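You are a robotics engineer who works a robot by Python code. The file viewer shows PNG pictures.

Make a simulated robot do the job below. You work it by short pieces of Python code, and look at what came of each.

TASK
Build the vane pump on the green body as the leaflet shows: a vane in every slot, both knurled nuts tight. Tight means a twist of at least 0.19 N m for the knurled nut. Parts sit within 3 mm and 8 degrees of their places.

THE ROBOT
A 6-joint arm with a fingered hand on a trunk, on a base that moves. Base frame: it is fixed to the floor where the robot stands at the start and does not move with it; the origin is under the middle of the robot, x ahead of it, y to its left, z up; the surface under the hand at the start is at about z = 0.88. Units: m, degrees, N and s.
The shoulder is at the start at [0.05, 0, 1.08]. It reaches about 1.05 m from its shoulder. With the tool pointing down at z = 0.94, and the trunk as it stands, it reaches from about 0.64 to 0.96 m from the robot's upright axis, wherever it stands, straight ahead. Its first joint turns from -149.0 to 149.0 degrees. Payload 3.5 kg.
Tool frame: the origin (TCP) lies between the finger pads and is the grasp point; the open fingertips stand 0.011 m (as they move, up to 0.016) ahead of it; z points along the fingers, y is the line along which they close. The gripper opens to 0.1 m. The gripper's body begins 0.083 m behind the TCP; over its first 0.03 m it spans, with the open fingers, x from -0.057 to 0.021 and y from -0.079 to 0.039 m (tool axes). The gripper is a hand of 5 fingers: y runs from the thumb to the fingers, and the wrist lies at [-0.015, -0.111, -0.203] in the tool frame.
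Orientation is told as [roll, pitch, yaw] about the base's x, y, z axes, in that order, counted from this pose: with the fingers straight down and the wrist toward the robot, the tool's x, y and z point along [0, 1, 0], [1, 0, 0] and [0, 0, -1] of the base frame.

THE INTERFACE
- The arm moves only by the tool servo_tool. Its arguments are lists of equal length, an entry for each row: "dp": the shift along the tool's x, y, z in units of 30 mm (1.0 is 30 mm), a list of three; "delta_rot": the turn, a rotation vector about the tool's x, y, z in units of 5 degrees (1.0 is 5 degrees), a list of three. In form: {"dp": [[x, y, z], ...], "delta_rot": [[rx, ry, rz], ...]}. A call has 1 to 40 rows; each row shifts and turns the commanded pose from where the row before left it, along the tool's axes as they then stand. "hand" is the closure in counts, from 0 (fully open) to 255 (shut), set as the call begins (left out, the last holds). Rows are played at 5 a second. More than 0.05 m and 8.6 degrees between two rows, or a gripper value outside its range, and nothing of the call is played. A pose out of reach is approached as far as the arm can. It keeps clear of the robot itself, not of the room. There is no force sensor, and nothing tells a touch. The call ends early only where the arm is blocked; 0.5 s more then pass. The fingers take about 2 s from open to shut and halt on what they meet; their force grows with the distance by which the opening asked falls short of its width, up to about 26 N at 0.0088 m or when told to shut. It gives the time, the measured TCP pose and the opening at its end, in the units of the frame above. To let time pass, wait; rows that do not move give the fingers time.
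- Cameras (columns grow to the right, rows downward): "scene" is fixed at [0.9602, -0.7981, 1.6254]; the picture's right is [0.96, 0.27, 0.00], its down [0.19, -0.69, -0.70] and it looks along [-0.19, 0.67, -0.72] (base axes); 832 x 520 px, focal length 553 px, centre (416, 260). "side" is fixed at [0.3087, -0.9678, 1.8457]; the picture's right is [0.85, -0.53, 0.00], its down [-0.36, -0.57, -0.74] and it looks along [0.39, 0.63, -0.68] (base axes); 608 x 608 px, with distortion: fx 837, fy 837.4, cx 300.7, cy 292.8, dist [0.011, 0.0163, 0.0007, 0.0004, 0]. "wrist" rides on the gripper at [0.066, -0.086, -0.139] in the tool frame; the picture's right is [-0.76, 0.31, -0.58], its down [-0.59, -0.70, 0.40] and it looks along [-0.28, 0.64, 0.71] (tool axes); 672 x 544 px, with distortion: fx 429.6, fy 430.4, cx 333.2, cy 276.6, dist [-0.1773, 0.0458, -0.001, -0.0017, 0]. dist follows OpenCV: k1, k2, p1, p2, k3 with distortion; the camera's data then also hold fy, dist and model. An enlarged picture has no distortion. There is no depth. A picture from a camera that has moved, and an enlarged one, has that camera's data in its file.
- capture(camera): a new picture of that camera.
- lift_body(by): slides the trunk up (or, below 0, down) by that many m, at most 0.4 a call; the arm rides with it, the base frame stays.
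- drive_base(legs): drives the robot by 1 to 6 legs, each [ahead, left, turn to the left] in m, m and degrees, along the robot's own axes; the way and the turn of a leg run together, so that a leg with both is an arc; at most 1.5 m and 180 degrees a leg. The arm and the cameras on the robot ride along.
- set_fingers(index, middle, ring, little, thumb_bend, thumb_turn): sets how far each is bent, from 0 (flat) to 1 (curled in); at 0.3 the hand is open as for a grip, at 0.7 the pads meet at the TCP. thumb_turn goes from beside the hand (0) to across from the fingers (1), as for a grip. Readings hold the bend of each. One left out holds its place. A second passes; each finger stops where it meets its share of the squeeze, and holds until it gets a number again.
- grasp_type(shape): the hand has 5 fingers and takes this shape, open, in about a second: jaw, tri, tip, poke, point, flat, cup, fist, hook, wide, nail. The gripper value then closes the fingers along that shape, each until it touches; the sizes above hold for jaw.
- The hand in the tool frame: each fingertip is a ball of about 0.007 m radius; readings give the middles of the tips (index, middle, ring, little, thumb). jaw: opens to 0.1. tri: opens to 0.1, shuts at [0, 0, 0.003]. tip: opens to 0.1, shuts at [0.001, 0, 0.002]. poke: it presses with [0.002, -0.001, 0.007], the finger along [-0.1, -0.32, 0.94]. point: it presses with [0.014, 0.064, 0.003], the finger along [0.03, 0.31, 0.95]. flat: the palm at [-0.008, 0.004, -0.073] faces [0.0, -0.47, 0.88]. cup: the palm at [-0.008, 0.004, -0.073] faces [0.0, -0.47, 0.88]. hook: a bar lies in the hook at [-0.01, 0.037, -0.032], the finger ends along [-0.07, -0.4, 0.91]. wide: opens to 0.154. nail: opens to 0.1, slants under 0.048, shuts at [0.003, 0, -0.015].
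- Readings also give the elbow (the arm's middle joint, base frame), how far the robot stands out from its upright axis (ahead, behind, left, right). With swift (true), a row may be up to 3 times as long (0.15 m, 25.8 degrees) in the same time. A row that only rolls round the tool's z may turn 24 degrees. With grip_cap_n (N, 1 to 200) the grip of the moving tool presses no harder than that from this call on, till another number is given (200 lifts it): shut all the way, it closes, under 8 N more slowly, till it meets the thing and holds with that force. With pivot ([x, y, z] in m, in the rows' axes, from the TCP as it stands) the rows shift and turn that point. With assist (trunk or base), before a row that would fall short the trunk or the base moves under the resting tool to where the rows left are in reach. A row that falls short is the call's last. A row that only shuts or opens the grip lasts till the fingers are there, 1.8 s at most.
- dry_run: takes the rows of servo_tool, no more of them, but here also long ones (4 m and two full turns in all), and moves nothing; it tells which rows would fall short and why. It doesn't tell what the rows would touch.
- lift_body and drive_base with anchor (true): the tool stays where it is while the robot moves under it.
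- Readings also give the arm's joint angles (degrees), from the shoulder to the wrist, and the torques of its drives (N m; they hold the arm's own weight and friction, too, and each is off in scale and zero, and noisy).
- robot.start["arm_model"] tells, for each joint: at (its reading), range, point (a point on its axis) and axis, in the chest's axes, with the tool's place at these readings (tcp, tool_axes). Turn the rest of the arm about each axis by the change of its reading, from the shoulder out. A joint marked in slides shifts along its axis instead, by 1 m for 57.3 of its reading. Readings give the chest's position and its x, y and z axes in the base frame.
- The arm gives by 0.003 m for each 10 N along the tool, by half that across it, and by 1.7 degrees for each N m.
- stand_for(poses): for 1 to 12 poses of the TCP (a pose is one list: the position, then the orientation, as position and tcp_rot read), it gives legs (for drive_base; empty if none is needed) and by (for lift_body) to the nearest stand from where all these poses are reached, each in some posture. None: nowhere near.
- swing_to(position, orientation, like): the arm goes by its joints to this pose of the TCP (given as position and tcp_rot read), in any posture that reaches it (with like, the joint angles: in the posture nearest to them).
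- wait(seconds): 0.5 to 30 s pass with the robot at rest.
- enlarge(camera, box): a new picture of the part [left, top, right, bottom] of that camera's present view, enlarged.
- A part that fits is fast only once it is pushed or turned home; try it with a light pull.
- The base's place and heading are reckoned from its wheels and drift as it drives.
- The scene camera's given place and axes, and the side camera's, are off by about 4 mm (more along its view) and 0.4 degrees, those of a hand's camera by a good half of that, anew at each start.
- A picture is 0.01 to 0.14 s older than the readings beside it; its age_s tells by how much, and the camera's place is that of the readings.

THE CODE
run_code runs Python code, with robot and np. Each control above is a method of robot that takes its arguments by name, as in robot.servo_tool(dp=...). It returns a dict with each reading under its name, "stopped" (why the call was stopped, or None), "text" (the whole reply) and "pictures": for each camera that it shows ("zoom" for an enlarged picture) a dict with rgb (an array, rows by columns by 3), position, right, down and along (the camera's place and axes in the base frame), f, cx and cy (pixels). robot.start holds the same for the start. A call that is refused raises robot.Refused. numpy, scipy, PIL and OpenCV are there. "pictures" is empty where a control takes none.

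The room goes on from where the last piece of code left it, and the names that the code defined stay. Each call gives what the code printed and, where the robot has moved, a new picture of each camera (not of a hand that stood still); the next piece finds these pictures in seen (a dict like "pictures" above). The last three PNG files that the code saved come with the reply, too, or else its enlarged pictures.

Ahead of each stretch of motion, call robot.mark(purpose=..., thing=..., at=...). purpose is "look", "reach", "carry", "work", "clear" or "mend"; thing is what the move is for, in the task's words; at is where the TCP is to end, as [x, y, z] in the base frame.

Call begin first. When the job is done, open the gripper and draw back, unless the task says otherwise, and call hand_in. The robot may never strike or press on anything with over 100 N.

Request:
begin()

```text
The code runs in /workdir/runs/start0.
time_s: 0.0
position: [0.7415, 0.0546, 1.1961]
tcp_rot: [0.0, 0.0, 0.0]
grip_width: 0.0999
shape: jaw
bend: [0.3, 0.3, 0.3, 0.3, 0.3, 0.98]
fingertips: [[0.0063, 0.0551, -0.0004], [-0.0109, 0.0571, 0.0046], [-0.0279, 0.0567, 0.0004], [-0.0434, 0.053, -0.0207], [0.0001, -0.0574, 0.0028]]
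joint angles: [-3.8, 118.9, 0.0, 10.5, -2.3, -81.9, 3.4]
joint torques: [-0.41, 17.11, -1.16, 12.04, 0.08, 0.88, -0.02]
elbow: [0.5411, 0.0337, 1.352]
trunk travel left (down, up): [-0.575, 0.135]
robot x, y, heading: [0.0008, -0.0019, -0.2]
stands out: [0.813, 0.31, 0.31, 0.31]
chest position: [0.001, -0.0001, 1.0794]
chest axes: [[1.0, 0.0, -0.0008], [0.0, 1.0, -0.0008], [0.0008, 0.0008, 1.0]]
at 0 s; pictures: scene, wrist, side
```

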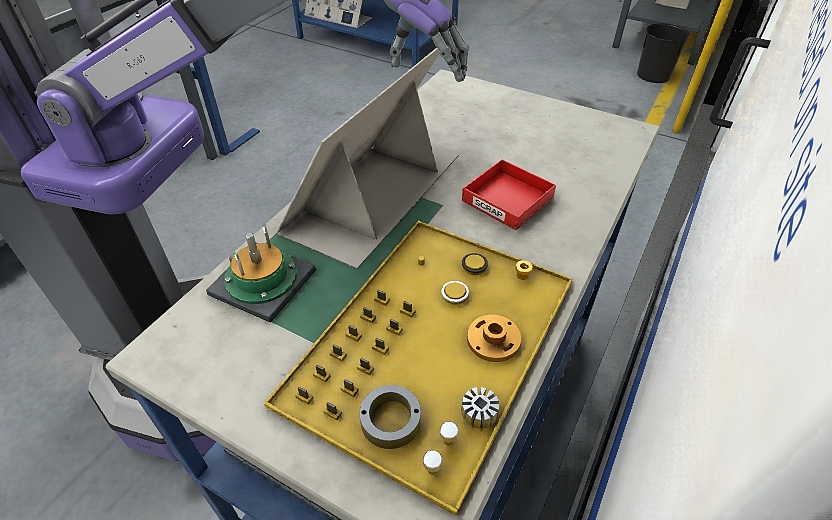

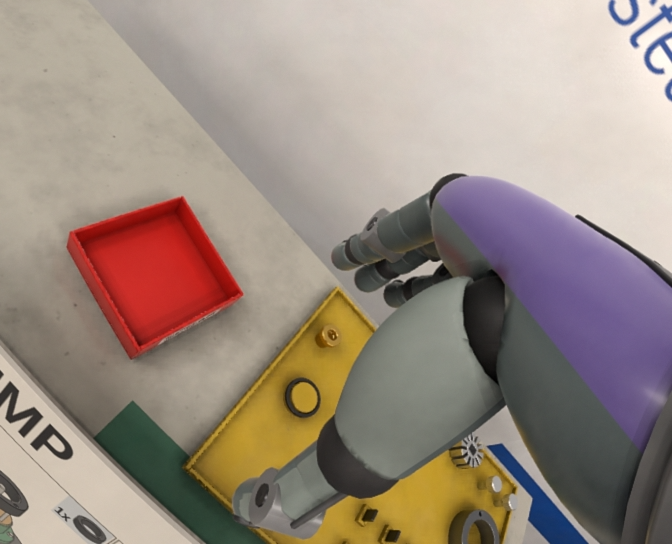

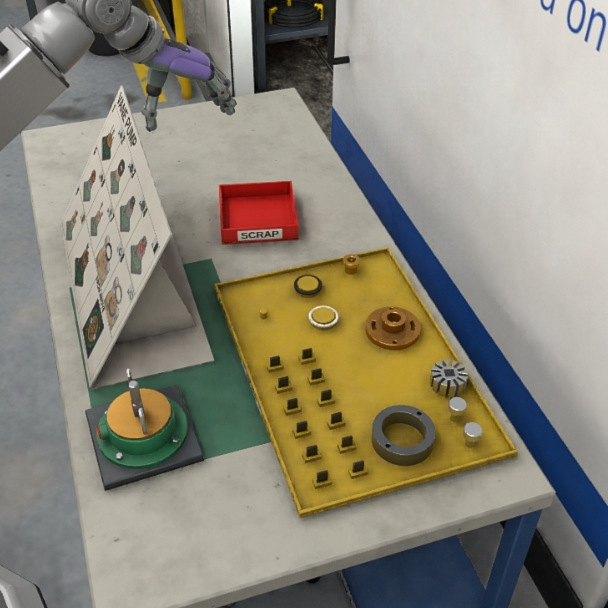

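```python
import json
print({k:(v if k not in('pictures','text') else '') for k,v in robot.start.items()})
for c,p in robot.start['pictures'].items(): print(c,{k:v for k,v in p.items() if k!='rgb'})
r=robot.enlarge(camera='side',box=[40,80,200,400])
print(r['text'])
print({k:v for k,v in r['pictures']['zoom'].items() if k!='rgb'}, r['pictures']['zoom']['rgb'].shape)
```

```text
{'stopped': None, 'text': '', 'time_s': 0.0, 'position': [0.7415, 0.0546, 1.1961], 'tcp_rot': [0.0, 0.0, 0.0], 'grip_width': 0.0999, 'shape': 'jaw', 'bend': [0.3, 0.3, 0.3, 0.3, 0.3, 0.98], 'fingertips': [[0.0063, 0.0551, -0.0004], [-0.0109, 0.0571, 0.0046], [-0.0279, 0.0567, 0.0004], [-0.0434, 0.053, -0.0207], [0.0001, -0.0574, 0.0028]], 'joint angles': [-3.8, 118.9, 0.0, 10.5, -2.3, -81.9, 3.4], 'joint torques': [-0.41, 17.11, -1.16, 12.04, 0.08, 0.88, -0.02], 'elbow': [0.5411, 0.0337, 1.352], 'trunk travel left (down, up)': [-0.575, 0.135], 'robot x, y, heading': [0.0008, -0.0019, -0.2], 'stands out': [0.813, 0.31, 0.31, 0.31], 'chest position': [0.001, -0.0001, 1.0794], 'chest axes': [[1.0, 0.0, -0.0008], [0.0, 1.0, -0.0008], [0.0008, 0.0008, 1.0]], 'pictures': '', 'arm_model': {'at': [-3.79, 118.88, 0.0, 10.5, -2.3, -81.94, 3.35], 'range': [[-147.0, 147.0], [38.0, 138.0], [0.0, 0.0], [0.0, 19.0], [-164.0, 164.0], [-115.0, 115.0], [-172.0, 172.0]], 'point': [[0.0492, -0.0007, -0.1296], [0.0491, -0.0008, 0.0004], [0.3635, 0.0199, 0.1745], [0.541, 0.0316, 0.2728], [0.541, 0.0316, 0.2728], [0.6283, 0.0374, 0.3212], [0.6675, 0.0374, 0.2694]], 'axis': [[0.0008, 0.0008, -1.0], [0.0662, -0.9978, -0.0007], [0.0, 0.0, 0.0], [0.8733, 0.0576, 0.4838], [0.8733, 0.0576, 0.4838], [0.0467, -0.9983, 0.0345], [0.6026, 0.0006, -0.7981]], 'slides': [False, False, False, True, False, False, False], 'tcp': [0.7397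, 0.0525, 0.1184], 'tool_axes': [[0.0, 1.0, 0.0008], [1.0, 0.0, 0.0009], [0.0009, 0.0008, -1.0]]}}
scene {'position': array([ 0.9602, -0.7981,  1.6254]), 'right': array([0.9629, 0.2698, 0.    ]), 'down': array([ 0.193 , -0.6888, -0.6988]), 'along': array([-0.1885,  0.6729, -0.7153]), 'f': 552.8, 'cx': 416.0, 'cy': 260.0, 'age_s': 0.036}
wrist {'position': array([0.6561, 0.1213, 1.3346]), 'right': array([ 0.308 , -0.7565,  0.5768]), 'down': array([-0.7037, -0.5892, -0.397 ]), 'along': array([ 0.6403, -0.2836, -0.7138]), 'f': 429.6, 'cx': 333.2, 'cy': 276.6, 'fy': 430.4, 'dist': array([-0.1773,  0.0458, -0.001 , -0.0017,  0.    ]), 'model': 'radial', 'age_s': 0.047}
side {'position': array([ 0.3087, -0.9678,  1.8457]), 'right': array([ 0.8485, -0.5292,  0.    ]), 'down': array([-0.3574, -0.5731, -0.7374]), 'along': array([ 0.3902,  0.6257, -0.6755]), 'f': 837.0, 'cx': 300.7, 'cy': 292.8, 'fy': 837.4, 'dist': array([0.011 , 0.0163, 0.0007, 0.0004, 0.    ]), 'model': 'radial', 'age_s': 0.047}
1.90 times; it has an f, cx and cy of its own
{'position': array([ 0.3087, -0.9678,  1.8457]), 'right': array([ 0.8485, -0.5292,  0.    ]), 'down': array([-0.3574, -0.5731, -0.7374]), 'along': array([ 0.3902,  0.6257, -0.6755]), 'f': 1592.0, 'cx': 602.5, 'cy': 404.3, 'age_s': 0.047} (608, 608, 3)
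at 0 s; pictures: 002_zoom.png
```

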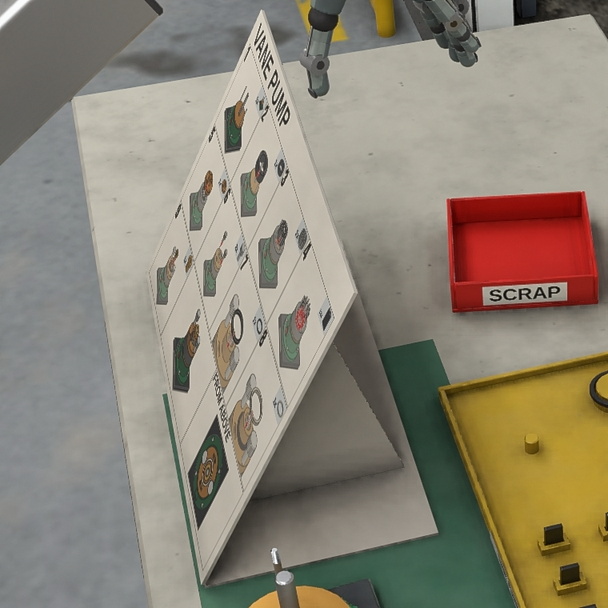

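```python
import cv2
from PIL import Image
def zoom(cam,box):
    return robot.enlarge(camera=cam,box=box)['pictures']['zoom']
def ray(p,u,v):
    if 'dist' in p:
        K=np.array([[p['f'],0,p['cx']],[0,p.get('fy',p['f']),p['cy']],[0,0,1]])
        x,y=cv2.undistortPointsIter(np.array([[[u,v]]],float),K,np.array(p['dist']),None,None,(3,100,1e-9))[0,0]
    else:
        x=(u-p['cx'])/p['f'];y=(v-p['cy'])/p.get('fy',p['f'])
    d=x*np.array(p['right'])+y*np.array(p['down'])+np.array(p['along'])
    return np.array(p['position']),d/np.linalg.norm(d)
def onz(p,u,v,z):
    o,d=ray(p,u,v);return o+d*(z-o[2])/d[2]
def proj(p,X):
    X=np.atleast_2d(np.array(X,float))-np.array(p['position'])
    x=X@np.array(p['right']);y=X@np.array(p['down']);z=X@np.array(p['along'])
    x=x/z;y=y/z
    if 'dist' in p:
        k1,k2,p1,p2,k3=p['dist'];r2=x*x+y*y
        s=1+k1*r2+k2*r2*r2+k3*r2**3
        x,y=x*s+2*p1*x*y+p2*(r2+2*x*x),y*s+p1*(r2+2*y*y)+2*p2*x*y
    return np.stack([x*p['f']+p['cx'],y*p.get('fy',p['f'])+p['cy']],1)
def tri(obs):
    A=np.zeros((3,3));b=np.zeros(3);R=[]
    for p,u,v in obs:
        o,d=ray(p,u,v);M=np.eye(3)-np.outer(d,d);A+=M;b+=M@o;R.append((o,M))
    X=np.linalg.solve(A,b)
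    return X,[float(np.linalg.norm(M@(X-o))) for o,M in R]
S0=robot.start['pictures']
tiles=[]
for b in [[55,80,156,181],[55,160,156,261],[80,160,181,261],[60,230,161,331],[80,230,181,331],[60,295,161,396]]:
    tiles.append(zoom('side',b))
z=r['pictures']['zoom']
# leaflet corners in z: TL(264,10) TR(357,293) BR(205,585) BL(147,272)
cs=np.float32([[264,10],[357,293],[205,585],[147,272]])
W,H=1400,1100
Hm=cv2.getPerspectiveTransform(np.float32([[0,0],[W,0],[W,H],[0,H]]),cs)
out=np.zeros((H,W,3),np.uint8)
for t in tiles:
    s=t['f']/z['f']
    T=np.array([[s,0,t['cx']-s*z['cx']],[0,s,t['cy']-s*z['cy']],[0,0,1]])
    w=cv2.warpPerspective(t['rgb'],T@Hm,(W,H),flags=cv2.WARP_INVERSE_MAP|cv2.INTER_CUBIC)
    m=cv2.warpPerspective(np.full(t['rgb'].shape[:2],255,np.uint8),T@Hm,(W,H),flags=cv2.WARP_INVERSE_MAP)
    m=cv2.erode(m,np.ones((9,9)))
    out[m==255]=w[m==255]
Image.fromarray(out).save('leaf.png')
```

```text
at 0 s; pictures: leaf.png
```

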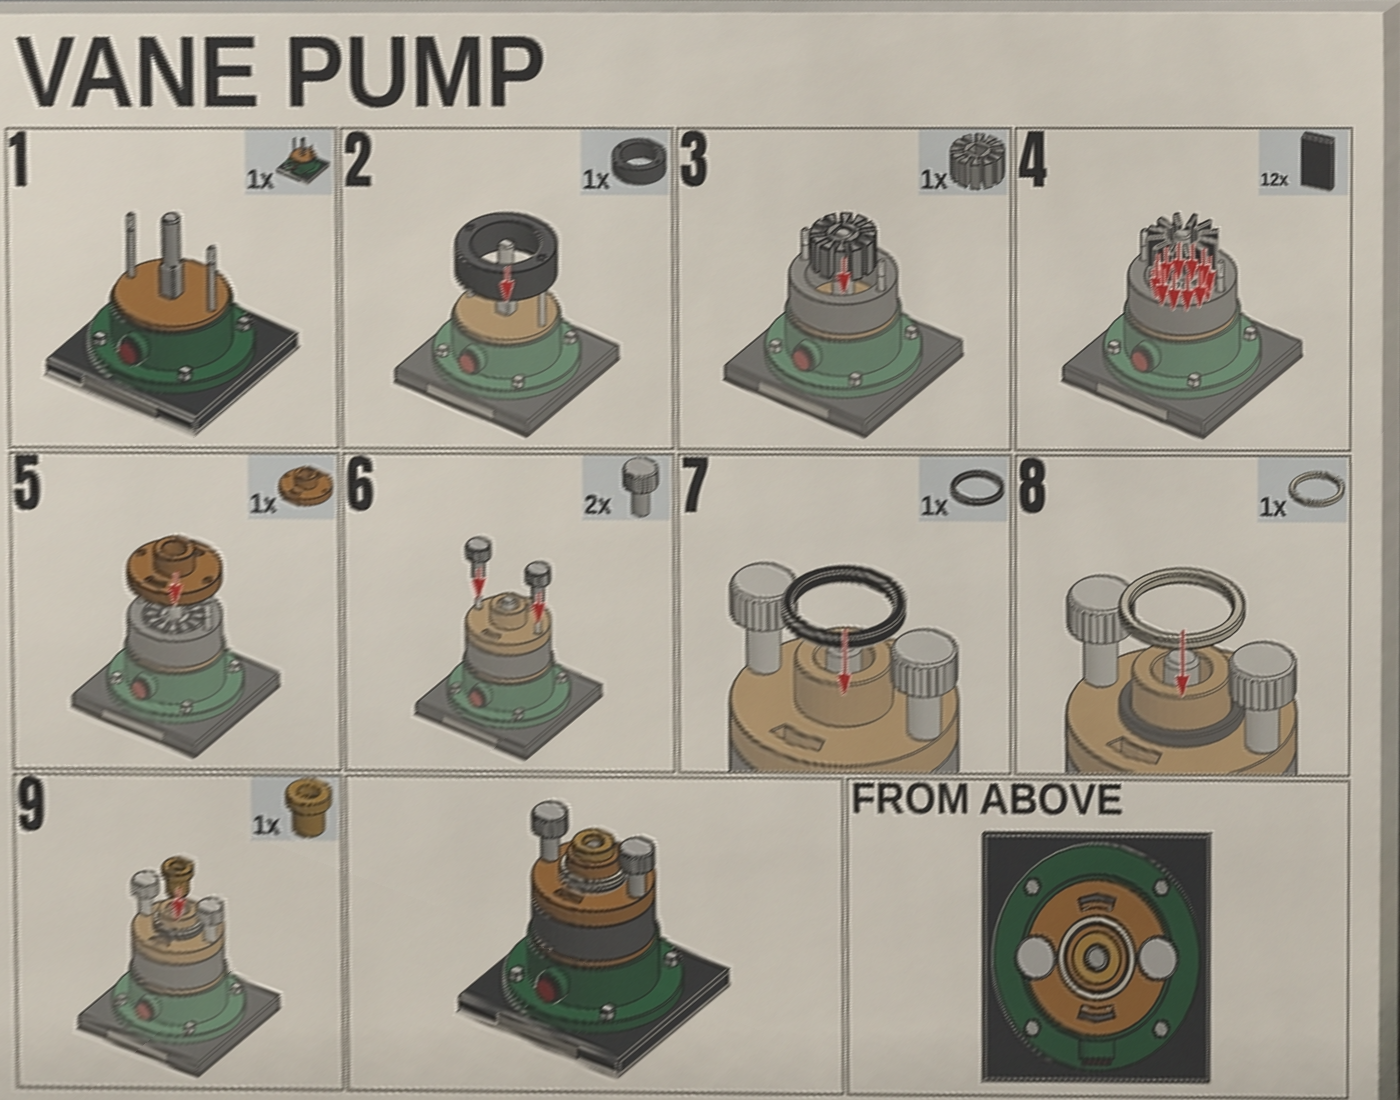

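```python
Z={}
def save(p,name,scale=1):
    im=Image.fromarray(p['rgb'] if isinstance(p,dict) else p)
    if scale!=1: im=im.resize((int(im.width*scale),int(im.height*scale)),Image.BICUBIC)
    im.save(name)
Z['body_sc']=zoom('scene',[190,218,330,318])
Z['body_sd']=zoom('side',[80,362,205,492])
Z['body_sd2']=zoom('side',[90,362,191,463])
for k in Z: print(k,Z[k]['f'],Z[k]['cx'],Z[k]['cy'],Z[k]['rgb'].shape)
```

```text
body_sc 2874.5 1227.2 218.4 (520, 832, 3)
body_sd 3920.1 1044.3 -323.5 (608, 608, 3)
body_sd2 5044.3 1268.7 -416.2 (608, 608, 3)
at 0 s; pictures: 009_zoom.png, 010_zoom.png, 011_zoom.png
```

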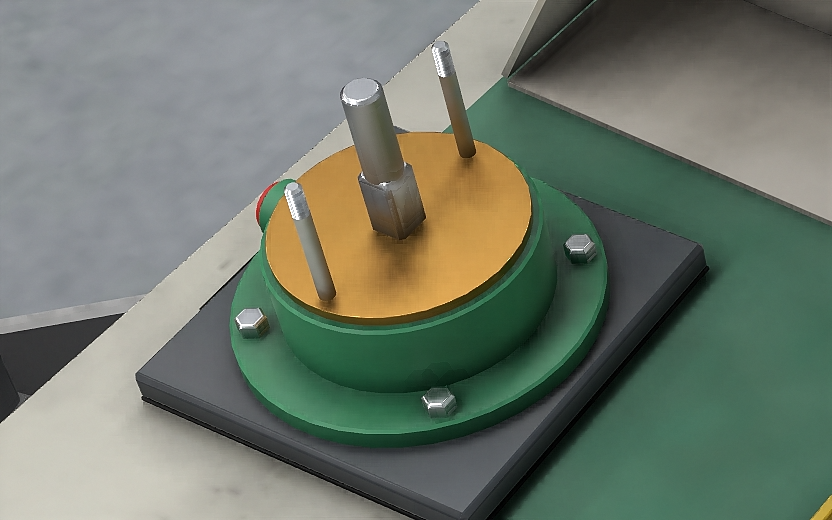

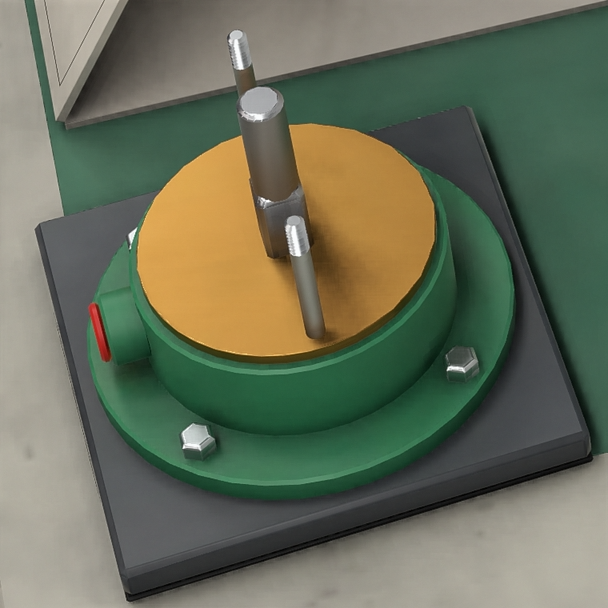

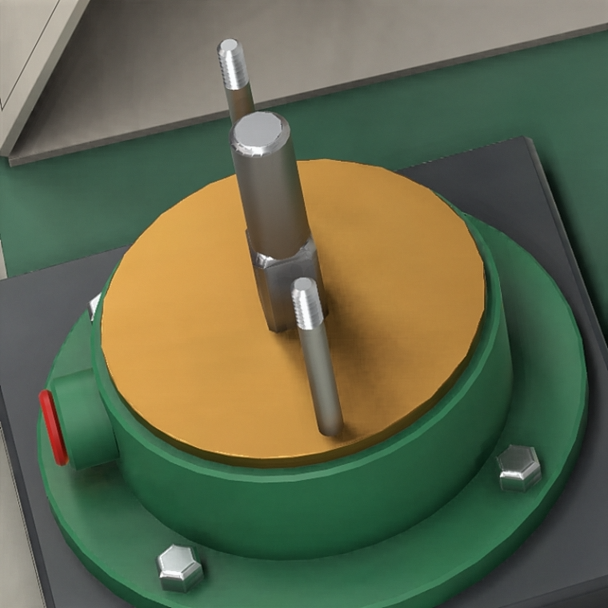

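```python
Z['ring_sc']=zoom('scene',[340,378,510,484])
Z['ring_sd']=zoom('side',[365,350,495,480])
Z['cov_sd']=zoom('side',[285,240,425,380])
for k in Z: print(k,Z[k]['f'],Z[k]['cx'],Z[k]['cy'],Z[k]['rgb'].shape)
```

```text
body_sc 2874.5 1227.2 218.4 (520, 832, 3)
body_sd 3920.1 1044.3 -323.5 (608, 608, 3)
body_sd2 5044.3 1268.7 -416.2 (608, 608, 3)
ring_sc 2705.4 372.0 -576.9 (520, 832, 3)
ring_sd 3917.6 -300.6 -267.1 (608, 608, 3)
cov_sd 3637.4 68.0 229.3 (608, 608, 3)
at 0 s; pictures: 012_zoom.png, 013_zoom.png, 014_zoom.png
```

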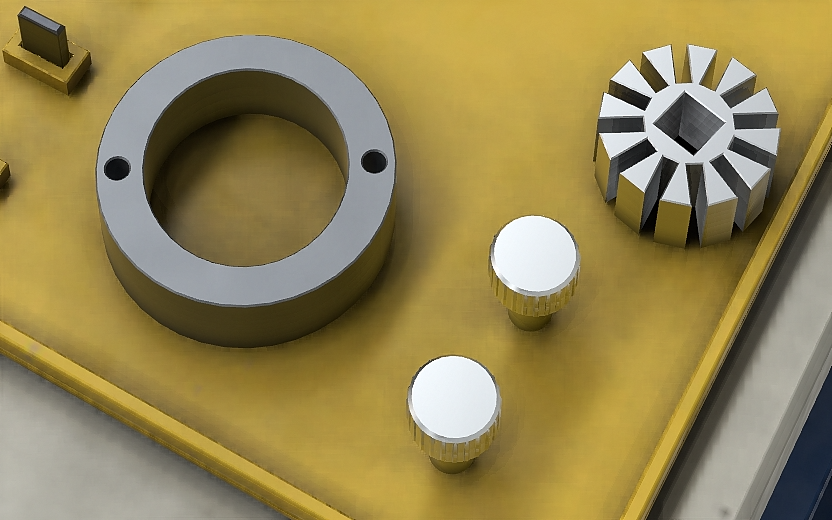

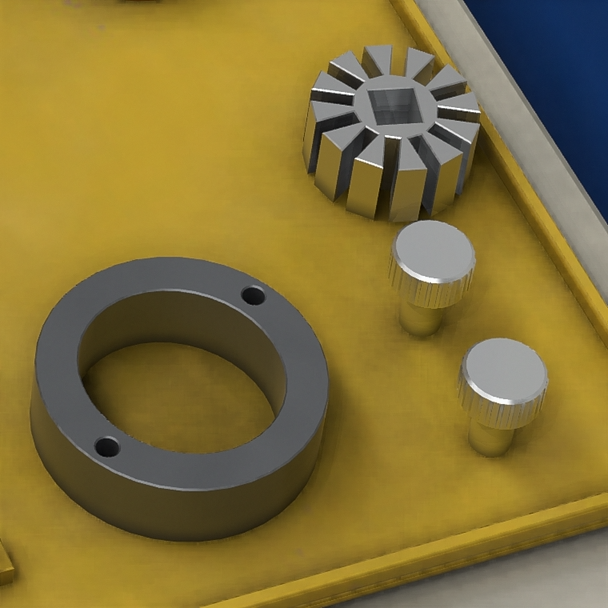

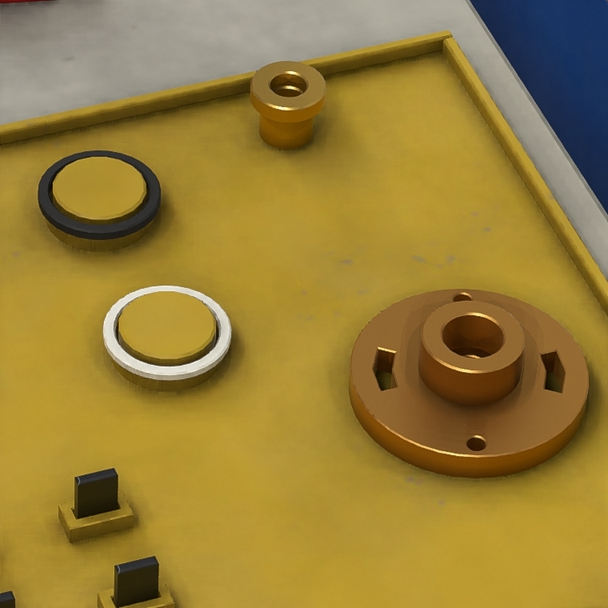

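```python
Z['cov_sc']=zoom('scene',[400,245,570,365])
Z['van_sc']=zoom('scene',[270,285,450,425])
Z['van_sd']=zoom('side',[245,340,395,490])
for k in Z: print(k,Z[k]['f'],Z[k]['cx'],Z[k]['cy'],Z[k]['rgb'].shape)
```

```text
body_sc 2874.5 1227.2 218.4 (520, 832, 3)
body_sd 3920.1 1044.3 -323.5 (608, 608, 3)
body_sd2 5044.3 1268.7 -416.2 (608, 608, 3)
ring_sc 2705.4 372.0 -576.9 (520, 832, 3)
ring_sd 3917.6 -300.6 -267.1 (608, 608, 3)
cov_sd 3637.4 68.0 229.3 (608, 608, 3)
cov_sc 2395.4 117.0 65.0 (520, 832, 3)
van_sc 2053.2 624.0 -92.9 (520, 832, 3)
van_sd 3392.8 225.7 -190.7 (608, 608, 3)
at 0 s; pictures: 015_zoom.png, 016_zoom.png, 017_zoom.png
```

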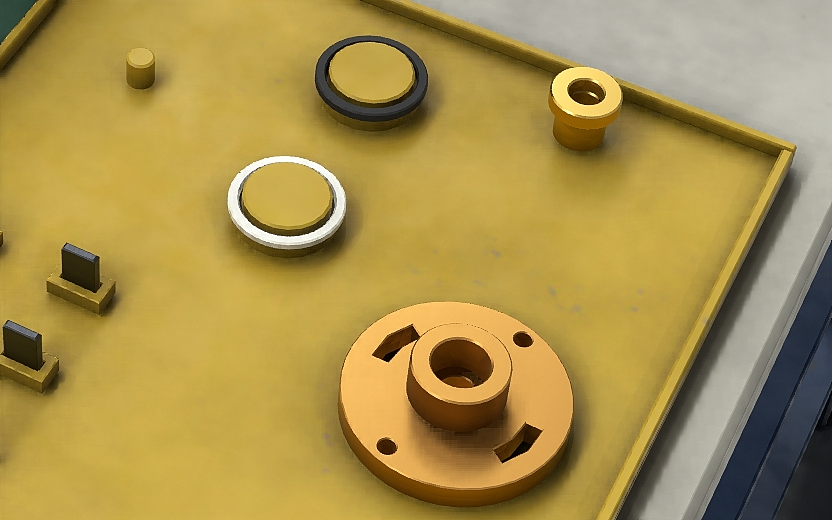

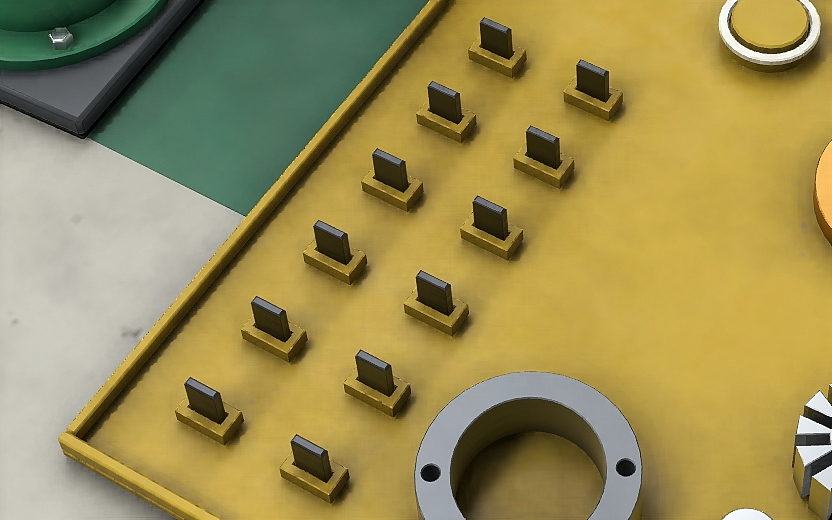

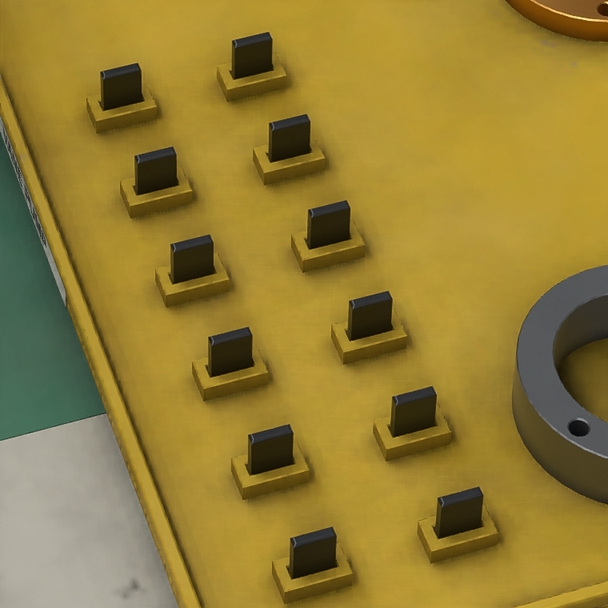

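```python
np.set_printoptions(precision=4,suppress=True,linewidth=150)
C={
'studF_top':(('body_sc',440,45),('body_sd2',229,45)),
'studN_top':(('body_sc',293,187),('body_sd2',302,284)),
'shaft_top':(('body_sc',361,91),('body_sd2',259,129)),
'studN_base':(('body_sc',327,294),('body_sd2',331,429)),
'bolt1':(('body_sc',250,317),('body_sd2',178,560)),
'bolt2':(('body_sc',438,396),('body_sd2',519,459)),
'base_c1':(('body_sc',137,376),('body_sd',123,570)),
'base_c2':(('body_sc',701,246),('body_sd',470,107)),
'ring_h1':(('ring_sc',117,167.5),('ring_sd',107,447)),
'ring_h2':(('ring_sc',373.5,161),('ring_sd',253.5,295.5)),
'nut1':(('ring_sc',534,253),('ring_sd',433.5,250)),
'nut2':(('ring_sc',454,396),('ring_sd',503,369)),
'rot_a':(('ring_sc',686,91),('ring_sd',368,91)),
'rot_b':(('ring_sc',726,122),('ring_sd',414,88)),
'rot_c':(('ring_sc',694,156),('ring_sd',420,122)),
'rot_d':(('ring_sc',653,123),('ring_sd',372,125)),
'cov_h1':(('cov_sc',386.5,445.5),('cov_sd',476,443)),
'cov_h2':(('cov_sc',522.5,339),('cov_sd',463,298)),
'cov_top':(('cov_sc',461,362),('cov_sd',472.5,334)),
'bush':(('cov_sc',586.5,91),('cov_sd',289,84)),
'oring_peg':(('cov_sc',371.5,72),('cov_sd',99,187)),
'wring_peg':(('cov_sc',287,195),('cov_sd',167,325)),
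'tray_c':(('cov_sc',793,147),('cov_sd',450,35)),
'v0':(('van_sc',495,22),('van_sd',120,67)),
'v1':(('van_sc',443,86),('van_sd',155,151)),
'v2':(('van_sc',389,154),('van_sd',191,239)),
'v3':(('van_sc',330,226),('van_sd',229,331)),
'v4':(('van_sc',268,302),('van_sd',269,429)),
'v5':(('van_sc',201,384),('van_sd',311,532)),
'v6':(('van_sc',592,65),('van_sd',251,36)),
'v7':(('van_sc',542,131),('van_sd',288,118)),
'v8':(('van_sc',489,202),('van_sd',328,205)),
'v9':(('van_sc',433,277),('van_sd',369,295)),
'v10':(('van_sc',373,356),('van_sd',413,391)),
'v11':(('van_sc',309,441),('van_sd',459,492)),
}
P0={}
for k,o in C.items():
    X,e=tri([(Z[n],u,v) for n,u,v in o]);P0[k]=X;print(k,X,np.round(np.array(e)*1000,2))
```

```text
studF_top [ 0.5188 -0.1853  0.9876] [4.22 4.22]
studN_top [ 0.5045 -0.2585  0.9875] [4.01 4.01]
shaft_top [ 0.5118 -0.2222  0.9984] [4.33 4.33]
studN_base [ 0.5043 -0.2591  0.938 ] [3.71 3.71]
bolt1 [ 0.4657 -0.2534  0.91  ] [4.11 4.11]
bolt2 [ 0.5433 -0.269   0.9108] [4.05 4.05]
base_c1 [ 0.4317 -0.2758  0.8951] [4.87 4.87]
base_c2 [ 0.5923 -0.1696  0.8962] [4.16 4.16]
ring_h1 [ 0.7827 -0.4364  0.9158] [3.3 3.3]
ring_h2 [ 0.8538 -0.4145  0.9163] [3.41 3.41]
nut1 [ 0.9059 -0.4346  0.9253] [3.3 3.3]
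nut2 [ 0.8945 -0.4803  0.9246] [3.3 3.3]
rot_a [ 0.9367 -0.3671  0.9155] [3.37 3.37]
rot_b [ 0.9499 -0.3739  0.9156] [3.44 3.44]
rot_c [ 0.9429 -0.3861  0.9145] [3.96 3.96]
rot_d [ 0.9293 -0.3789  0.9143] [3.85 3.85]
cov_h1 [ 0.9166 -0.2737  0.9025] [3.92 3.92]
cov_h2 [ 0.9571 -0.2113  0.9031] [4.4 4.4]
cov_top [ 0.937  -0.2421  0.9202] [4.2 4.2]
bush [ 0.9627 -0.0867  0.9158] [4.48 4.48]
oring_peg [ 0.8738 -0.0875  0.9036] [4.81 4.81]
wring_peg [ 0.8547 -0.1649  0.9034] [4.26 4.26]
tray_c [ 1.0492 -0.078   0.8975] [4.12 4.12]
v0 [ 0.7354 -0.2122  0.9159] [4.1 4.1]
v1 [ 0.7249 -0.2549  0.9161] [3.91 3.91]
v2 [ 0.7146 -0.2968  0.9155] [3.82 3.82]
v3 [ 0.704  -0.3395  0.916 ] [3.84 3.84]
v4 [ 0.6935 -0.3818  0.9159] [3.56 3.56]
v5 [ 0.6828 -0.4244  0.916 ] [3.57 3.57]
v6 [ 0.7855 -0.2246  0.9158] [4.2 4.2]
v7 [ 0.7749 -0.2669  0.9159] [4.03 4.03]
v8 [ 0.7645 -0.3096  0.9159] [3.84 3.84]
v9 [ 0.7542 -0.3518  0.9158] [3.85 3.85]
v10 [ 0.7437 -0.3943  0.9161] [3.46 3.46]
v11 [ 0.7332 -0.4367  0.916 ] [3.26 3.26]
at 0 s; pictures: none, as the robot has not moved
```

```python
Z['w0a']=zoom('wrist',[170,270,400,456])
Z['w0b']=zoom('wrist',[340,410,530,544])
Z['w0c']=zoom('wrist',[50,180,280,370])
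for k in ['w0a','w0b','w0c']: print(k,Z[k]['f'],Z[k]['cx'],Z[k]['cy'],Z[k]['rgb'].shape)
```

```text
w0a 1188.0 478.6 18.3 (544, 672, 3)
w0b 1342.7 -22.1 -409.9 (544, 672, 3)
w0c 1128.6 811.7 275.7 (544, 672, 3)
at 0 s; pictures: 018_zoom.png, 019_zoom.png, 020_zoom.png
```

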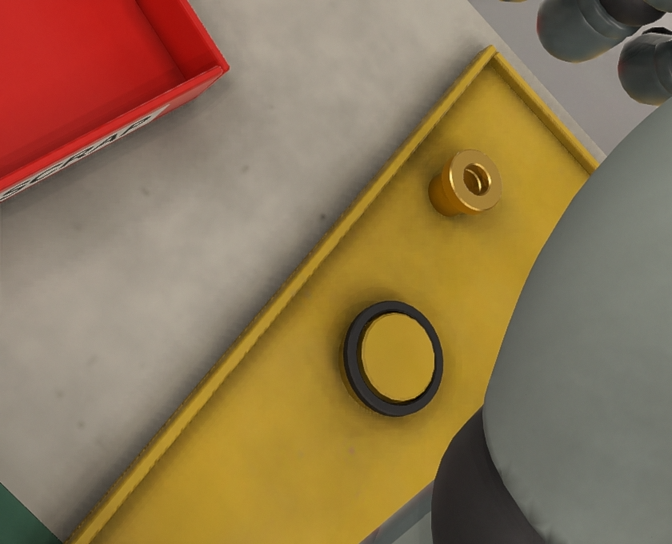

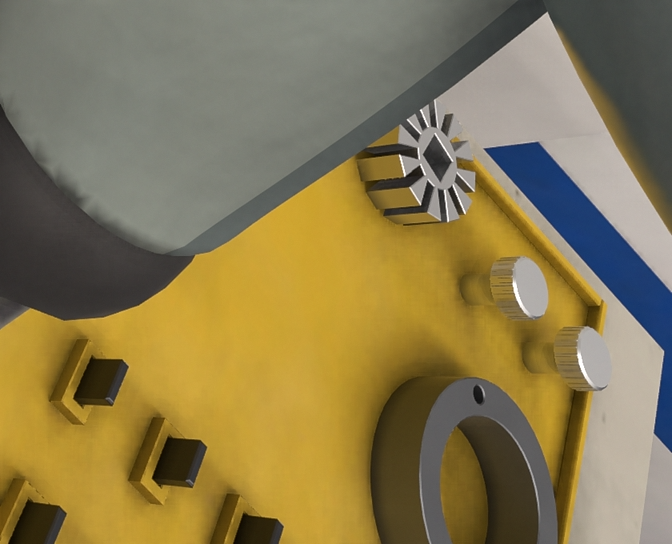

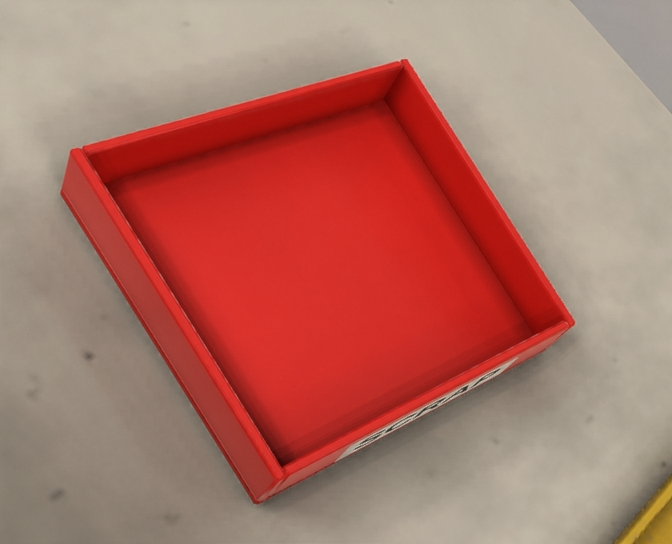

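```python
Z['h0sd']=zoom('side',[70,0,250,150])
Z['h0sc']=zoom('scene',[360,0,500,90])
Z['red_sc']=zoom('scene',[410,140,580,250])
for k in ['h0sd','h0sc','red_sc']: print(k,Z[k]['f'],Z[k]['cx'],Z[k]['cy'],Z[k]['rgb'].shape)
```

```text
h0sd 2829.7 779.3 1039.3 (608, 608, 3)
h0sc 3193.9 335.1 1502.2 (520, 832, 3)
red_sc 2613.2 42.5 567.3 (520, 832, 3)
at 0 s; pictures: 021_zoom.png, 022_zoom.png, 023_zoom.png
```

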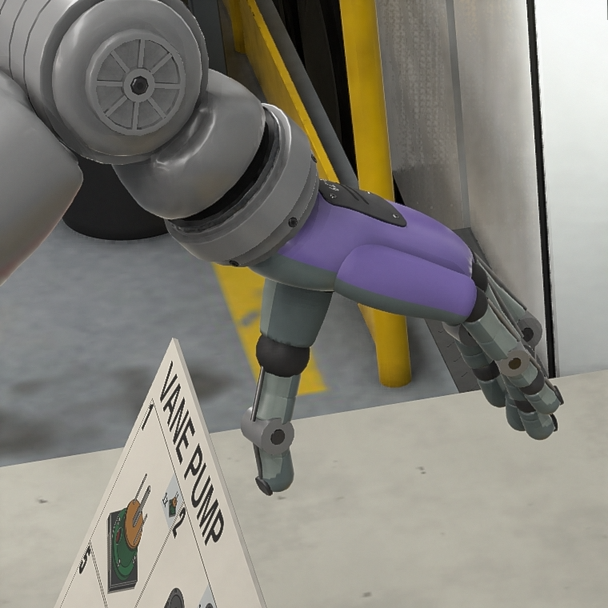

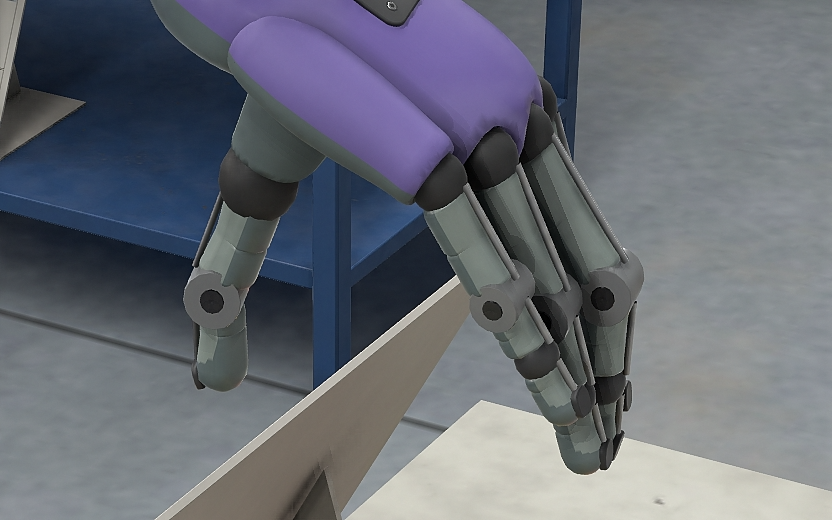

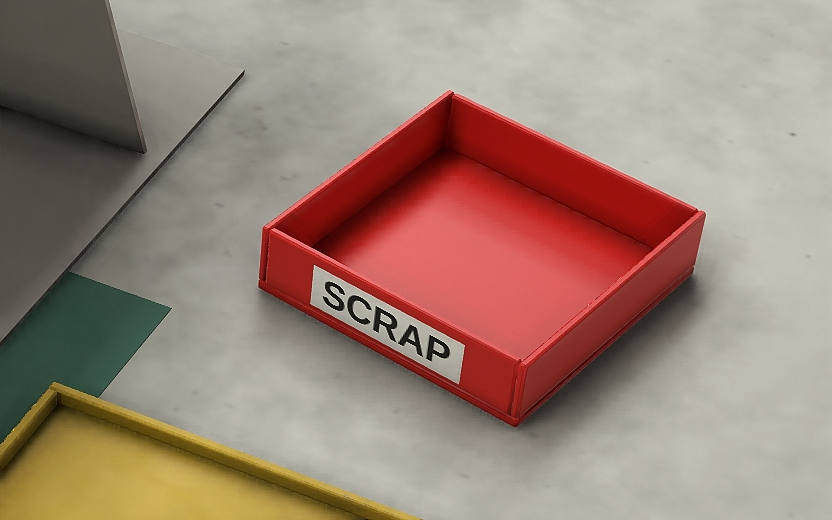

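```python
from scipy.spatial.transform import Rotation as Rot
from scipy.optimize import least_squares
R0=np.array([[0,1,0],[1,0,0],[0,0,-1.]]).T
def Rof(rpy): return Rot.from_euler('xyz',rpy,degrees=True).as_matrix()@R0
def rpyof(R): return Rot.from_matrix(R@R0.T).as_euler('xyz',degrees=True)
Z['leaf']=z
for k in Z:
    Z[k]['cam']='wrist' if k.startswith('w0') else ('scene' if abs(Z[k]['position'][0]-0.9602)<1e-3 else 'side')
    Z[k]['stand']=0
for c in S0: Z['S0'+c]=dict(S0[c],cam=c,stand=0)
OBS={k:list(v) for k,v in C.items()}
def add(k,*o): OBS.setdefault(k,[]).extend(o)
add('bush',('w0a',477,179.5));add('oring_peg',('w0a',398,356));add('tray_c',('w0a',492,49))
add('nut1',('w0b',531,288));add('nut2',('w0b',595,358));add('ring_h2',('w0b',479,394))
add('v7',('w0b',120,380));add('v8',('w0b',199,461))
add('red1',('w0c',574,323),('red_sc',521,364));add('red2',('w0c',406,60),('red_sc',703,213));add('red3',('w0c',75,150),('red_sc',450,92));add('red4',('w0c',278,474),('red_sc',266,228))
add('mat',('red_sc',171,308),('leaf',433,340))
add('tray_c2',('red_sc',55,385),('leaf',441,387))
add('leafTL',('h0sc',457,275),('h0sd',175,339))
st=robot.start
KNOWN={}
KNOWN['thumb0']=np.array(st['position'])+Rof(st['tcp_rot'])@np.array(st['fingertips'][4])
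add('thumb0',('h0sc',222,366),('h0sd',275,474))
def corr(p,cp):
    # apply camera corrections. cp: dict of 6-vectors (mm,deg); stands: dx,dy,dth
    q=dict(p);c=cp[p['cam']]
    Rm=np.stack([p['right'],p['down'],p['along']],1)
    pos=np.array(p['position'])+Rm@c[:3]*1e-3
    Rm=Rm@Rot.from_rotvec(np.radians(c[3:])).as_matrix()
    if p['cam']=='wrist' and p.get('stand',0)>0:
        s=cp['st%d'%p['stand']];Rz=Rot.from_euler('z',s[2],degrees=True).as_matrix()
        pos=Rz@(pos-PIV)+PIV+np.array([s[0],s[1],0])*1e-3;Rm=Rz@Rm
    q['position']=pos;q['right'],q['down'],q['along']=Rm.T
    return q
PIV=np.array([0.6,-0.25,0])
def BA(sig=1.5):
    names=[k for k in OBS if k not in KNOWN]
    X0=np.array([tri([(Z[n],u,v) for n,u,v in OBS[k]])[0] for k in names])
    def unpack(x): return {'scene':x[0:6],'side':x[6:12],'wrist':x[12:18]},dict(zip(names,x[18:].reshape(-1,3)*1e-3))
    def res(x):
        cp,P=unpack(x);P.update(KNOWN);r=[];Q={n:corr(Z[n],cp) for n in Z}
        for k in OBS:
            for n,u,v in OBS[k]: r+=list((proj(Q[n],P[k])[0]-[u,v])/(sig*(2 if k in KNOWN else 1)))
        for c,s in (('scene',1),('side',1),('wrist',.55)): r+=list(cp[c]/(s*np.array([3,3,6,.3,.3,.3])))
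        vz=np.array([P['v%d'%i][2] for i in range(12)]);r+=list((vz-vz.mean())/3e-4)
        r+=list((P['studN_top']-P['studN_base'])[:2]/4e-4)
        r+=[(P['oring_peg'][2]-P['wring_peg'][2])/4e-4,(P['studN_top'][2]-P['studF_top'][2])/4e-4]
        return np.array(r)
    s=least_squares(res,np.r_[np.zeros(18),X0.ravel()*1e3],loss='soft_l1')
    cov=np.linalg.inv(s.jac.T@s.jac)
    return unpack(s.x),s,np.sqrt(np.diag(cov))
(CP,P),s,sd=BA()
print(CP,s.cost,sd[:24])
for k in P: print(k,P[k],[np.round(proj(corr(Z[n],CP),P[k])[0]-[u,v],1).tolist() for n,u,v in OBS[k]])
for n,u,v in OBS['thumb0']: print(proj(corr(Z[n],CP),KNOWN['thumb0']),u,v)
```

```text
{'scene': array([-2.5038,  1.9556,  4.2514,  0.4753,  0.1308, -0.3416]), 'side': array([-4.3617, -0.5829, -0.6728, -0.1981,  0.0503, -0.4617]), 'wrist': array([ 7.4789, -1.5182, -4.6001,  0.0959, -0.1133, -0.1807])} 228.51202072254054 [2.9027 2.9437 4.3149 0.178  0.1755 0.2325 4.1718 2.5663 5.0717 0.1261 0.1843 0.2447 4.5099 1.9515 2.949  0.1742 0.2069 0.1784 2.1059 2.9767 2.6872
 2.3015 2.9047 2.6841]
studF_top [ 0.5155 -0.1813  0.9835] [[0.3, -0.5], [0.1, 0.5]]
studN_top [ 0.5014 -0.2549  0.9834] [[-0.3, -1.1], [0.6, 0.5]]
shaft_top [ 0.5086 -0.2183  0.9945] [[0.3, -2.4], [0.3, 1.0]]
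studN_base [ 0.5014 -0.255   0.933 ] [[0.1, 1.8], [-0.7, -0.9]]
bolt1 [ 0.4627 -0.2494  0.9048] [[-0.2, 1.2], [-0.3, -0.6]]
bolt2 [ 0.5407 -0.265   0.9062] [[-0.2, 0.8], [-0.2, -0.5]]
base_c1 [ 0.4287 -0.2716  0.8896] [[0.2, -1.6], [0.4, 1.0]]
base_c2 [ 0.5896 -0.1653  0.8921] [[-0.3, 1.7], [-0.4, -1.3]]
ring_h1 [ 0.7816 -0.4325  0.9129] [[-0.1, 0.8], [-0.4, -0.7]]
ring_h2 [ 0.8515 -0.4123  0.9168] [[-5.3, -0.1], [1.4, -0.6], [-1.0, -0.7]]
nut1 [ 0.904  -0.4318  0.9253] [[-3.2, -0.1], [1.2, -0.5], [-0.8, -1.0]]
nut2 [ 0.8926 -0.478   0.9254] [[-4.8, -0.2], [2.1, -0.7], [-1.6, -0.6]]
rot_a [ 0.9353 -0.3629  0.914 ] [[-0.1, 0.5], [-0.2, -0.5]]
rot_b [ 0.9485 -0.3698  0.9141] [[-0.0, 0.2], [-0.1, -0.2]]
rot_c [ 0.9416 -0.3819  0.9128] [[0.2, -1.6], [0.7, 1.5]]
rot_d [ 0.9279 -0.3747  0.9126] [[0.2, -1.1], [0.5, 1.0]]
cov_h1 [ 0.9149 -0.2693  0.9007] [[0.0, -0.0], [0.0, 0.0]]
cov_h2 [ 0.9551 -0.2066  0.9015] [[0.2, -0.8], [0.3, 0.7]]
cov_top [ 0.935  -0.2376  0.9186] [[0.2, -0.9], [0.3, 0.8]]
bush [ 0.9598 -0.0825  0.9151] [[-0.7, 0.1], [0.5, -0.3], [-0.3, -0.3]]
oring_peg [ 0.8706 -0.084   0.9026] [[-1.8, 0.0], [0.7, 0.7], [-0.6, -1.8]]
wring_peg [ 0.8521 -0.1613  0.9025] [[-1.2, -0.2], [0.8, -0.9]]
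tray_c [ 1.0469 -0.0722  0.8957] [[-0.1, 1.6], [-1.1, -0.6], [0.5, -0.5]]
v0 [ 0.7332 -0.207   0.9118] [[0.9, 0.7], [-0.8, 0.2]]
v1 [ 0.7229 -0.2499  0.9118] [[0.9, 0.8], [-0.9, 0.2]]
v2 [ 0.7128 -0.2924  0.9117] [[0.3, 0.5], [-0.4, -0.0]]
v3 [ 0.7024 -0.335   0.9118] [[0.7, 0.2], [-0.4, 0.4]]
v4 [ 0.692  -0.3776  0.9117] [[0.3, 0.7], [-0.5, -0.1]]
v5 [ 0.6815 -0.4204  0.9117] [[0.4, 0.4], [-0.4, 0.1]]
v6 [ 0.7836 -0.2192  0.9118] [[1.2, 0.3], [-0.7, 0.7]]
v7 [ 0.7744 -0.2603  0.9113] [[4.7, -0.9], [-0.1, -2.1], [59.2, 65.7]]
v8 [ 0.764  -0.3035  0.9113] [[4.4, -0.6], [-0.1, -2.0], [57.7, 64.1]]
v9 [ 0.7527 -0.3472  0.9118] [[1.0, 0.0], [-0.5, 0.8]]
v10 [ 0.7424 -0.3898  0.9118] [[0.8, 0.9], [-1.0, 0.2]]
v11 [ 0.7322 -0.4325  0.9118] [[0.6, 1.3], [-1.0, -0.1]]
red1 [0.9284 0.0445 0.9177] [[-0.1, 0.7], [0.5, -0.3]]
red2 [0.9903 0.1699 0.9164] [[-0.2, 0.6], [0.5, -0.3]]
red3 [0.8675 0.2315 0.9148] [[0.1, -0.3], [-0.3, 0.2]]
red4 [0.8067 0.1067 0.915 ] [[0.1, -1.0], [-1.4, 0.3]]
mat [0.772  0.082  0.8813] [[-0.2, 0.6], [-0.3, -1.8]]
tray_c2 [0.7407 0.0029 0.8953] [[0.0, -0.0], [0.0, 0.1]]
leafTL [0.7087 0.2455 1.1409] [[0.3, -1.2], [0.1, 38.7]]
[[220.8657 362.225 ]] 222 366
[[277.8845 475.2607]] 275 474
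at 0 s; pictures: none, as the robot has not moved
```

```python
OBS['v7'].pop();OBS['v8'].pop();OBS.pop('leafTL')
add('v6',('w0b',120,380));add('v7',('w0b',199,461))
(CP,P),s,sd=BA()
print(CP,s.cost,sd[:24])
for k in P: print(k,P[k],[np.round(proj(corr(Z[n],CP),P[k])[0]-[u,v],1).tolist() for n,u,v in OBS[k]])
for n,u,v in OBS['thumb0']: print(proj(corr(Z[n],CP),KNOWN['thumb0']),u,v)
Q=lambda n: corr(Z[n],CP)
print('leaf TR',tri([(Q('S0scene'),322,143),(Q('leaf'),357,293)]))
print('leaf BR',tri([(Q('body_sc'),505,78),(Q('body_sd'),60,122)]))
print('leaf BL',onz(Q('leaf'),147,272,0.882))
TR=tri([(Q('S0scene'),322,143),(Q('leaf'),357,293)])[0]
print('leaf TL',onz(Q('leaf'),264,10,TR[2]))
for uv in [(107,366),(445,69),(659,125)]: print('table',onz(Q('S0scene'),*uv,0.88))
for uv in [(553,494),(22,130),(294,88)]: print('table',onz(Q('S0side'),*uv,0.88))
```

```text
{'scene': array([-1.5139, -0.8566,  0.8837,  0.2841, -0.0397, -0.019 ]), 'side': array([-0.0716,  0.9814, -0.3867, -0.2184, -0.2143, -0.0397]), 'wrist': array([ 1.0101, -0.2418, -0.6475,  0.069 ,  0.0566, -0.0021])} 10.444926542042388 [2.1976 2.3288 3.6412 0.1401 0.134  0.1494 2.46   2.444  4.5843 0.1154 0.1172 0.1503 1.7972 1.3388 1.6326 0.1404 0.1499 0.1128 1.4478 1.8312 1.7256
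 1.5515 1.838  1.7207]
studF_top [ 0.5133 -0.182   0.9851] [[-0.0, -0.1], [0.0, 0.0]]
studN_top [ 0.4989 -0.2557  0.9851] [[-0.5, -0.1], [-0.1, 0.3]]
shaft_top [ 0.5063 -0.219   0.9961] [[0.2, -1.1], [0.2, 0.7]]
studN_base [ 0.4987 -0.2558  0.9348] [[0.3, 1.7], [-0.2, -1.1]]
bolt1 [ 0.4598 -0.2501  0.907 ] [[-0.1, 0.3], [-0.1, -0.2]]
bolt2 [ 0.5377 -0.2655  0.9075] [[-0.0, 0.2], [-0.1, -0.1]]
base_c1 [ 0.4256 -0.2725  0.8923] [[0.3, -3.0], [0.5, 1.4]]
base_c2 [ 0.5867 -0.1654  0.8925] [[-0.2, 0.8], [-0.2, -0.6]]
ring_h1 [ 0.7784 -0.4327  0.9108] [[-0.1, 0.5], [-0.3, -0.4]]
ring_h2 [ 0.8499 -0.4102  0.9106] [[0.0, 0.2], [-0.1, -0.2], [-0.0, 0.1]]
nut1 [ 0.9024 -0.4302  0.9191] [[-0.1, 0.1], [-0.2, -0.0], [0.1, -0.3]]
nut2 [ 0.891  -0.4766  0.919 ] [[-0.5, -0.4], [1.0, -0.1], [-0.7, 0.0]]
rot_a [ 0.9334 -0.362   0.9091] [[-0.1, 0.6], [-0.3, -0.6]]
rot_b [ 0.9468 -0.3688  0.909 ] [[-0.1, 0.3], [-0.2, -0.3]]
rot_c [ 0.9397 -0.3811  0.9078] [[0.2, -1.5], [0.7, 1.4]]
rot_d [ 0.926  -0.3739  0.9079] [[0.2, -1.0], [0.5, 0.9]]
cov_h1 [ 0.913  -0.2682  0.8964] [[-0.0, 0.1], [-0.0, -0.0]]
cov_h2 [ 0.9536 -0.2052  0.8968] [[0.1, -0.6], [0.2, 0.6]]
cov_top [ 0.9334 -0.2364  0.9142] [[0.1, -0.5], [0.2, 0.4]]
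bush [ 0.9589 -0.0802  0.9101] [[-0.3, 0.3], [-0.1, -0.1], [0.1, -0.4]]
oring_peg [ 0.8693 -0.0814  0.8983] [[-0.3, -0.3], [-0.2, 0.8], [0.3, -0.9]]
wring_peg [ 0.8504 -0.1594  0.8983] [[-0.1, 0.2], [-0.0, -0.3]]
tray_c [ 1.0463 -0.0703  0.8903] [[-0.4, 1.7], [-0.7, -0.6], [0.4, -0.8]]
v0 [ 0.7305 -0.2074  0.9113] [[0.1, 0.4], [-0.2, -0.1]]
v1 [ 0.7201 -0.2503  0.9113] [[0.3, 0.6], [-0.4, -0.1]]
v2 [ 0.7098 -0.2928  0.9113] [[-0.2, 0.2], [-0.0, -0.3]]
v3 [ 0.6992 -0.3355  0.9113] [[0.3, 0.0], [-0.2, 0.2]]
v4 [ 0.6887 -0.3781  0.9113] [[0.1, 0.4], [-0.3, -0.1]]
v5 [ 0.678  -0.4209  0.9113] [[0.4, 0.1], [-0.2, 0.3]]
v6 [ 0.7809 -0.2198  0.9113] [[0.2, -0.3], [0.2, -0.2], [0.2, 0.3]]
v7 [ 0.7704 -0.2623  0.9113] [[0.3, -0.2], [0.3, -0.3], [-0.0, 0.5]]
v8 [ 0.7599 -0.3054  0.9113] [[-0.1, 0.0], [0.1, -0.1]]
v9 [ 0.7496 -0.3479  0.9113] [[-0.1, -0.4], [0.3, 0.1]]
v10 [ 0.7391 -0.3906  0.9113] [[-0.0, 0.4], [-0.2, -0.3]]
v11 [ 0.7287 -0.4333  0.9113] [[-0.1, 0.7], [-0.3, -0.5]]
red1 [0.9274 0.0468 0.9134] [[-0.1, 0.7], [0.6, -0.3]]
red2 [0.9898 0.1714 0.912 ] [[-0.1, 0.2], [0.2, -0.1]]
red3 [0.8667 0.2327 0.9116] [[0.0, -0.0], [-0.0, 0.0]]
red4 [0.8057 0.109  0.9117] [[-0.0, 0.0], [0.1, -0.0]]
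mat [0.7701 0.0833 0.8786] [[-0.1, 0.3], [-0.2, -0.7]]
tray_c2 [0.7387 0.0036 0.8935] [[0.1, -0.3], [0.2, 0.8]]
[[220.767 364.742]] 222 366
[[277.2235 474.6381]] 275 474
leaf TR (array([ 0.6208, -0.1335,  1.1439]), [0.0006135378500292832, 0.0006135378500292872])
leaf BR (array([ 0.4743, -0.0935,  0.8825]), [0.00020652933360924377, 0.00020652933360913787])
leaf BL [0.5771 0.3185 0.882 ]
leaf TL [0.7234 0.2761 1.1439]
table [ 0.3495 -0.4508  0.88  ]
table [0.631  0.6756 0.88  ]
table [1.2151 0.53   0.88  ]
table [ 0.9352 -0.5968  0.88  ]
table [0.6194 0.6779 0.88  ]
table [1.2111 0.523  0.88  ]
at 0 s; pictures: none, as the robot has not moved
```

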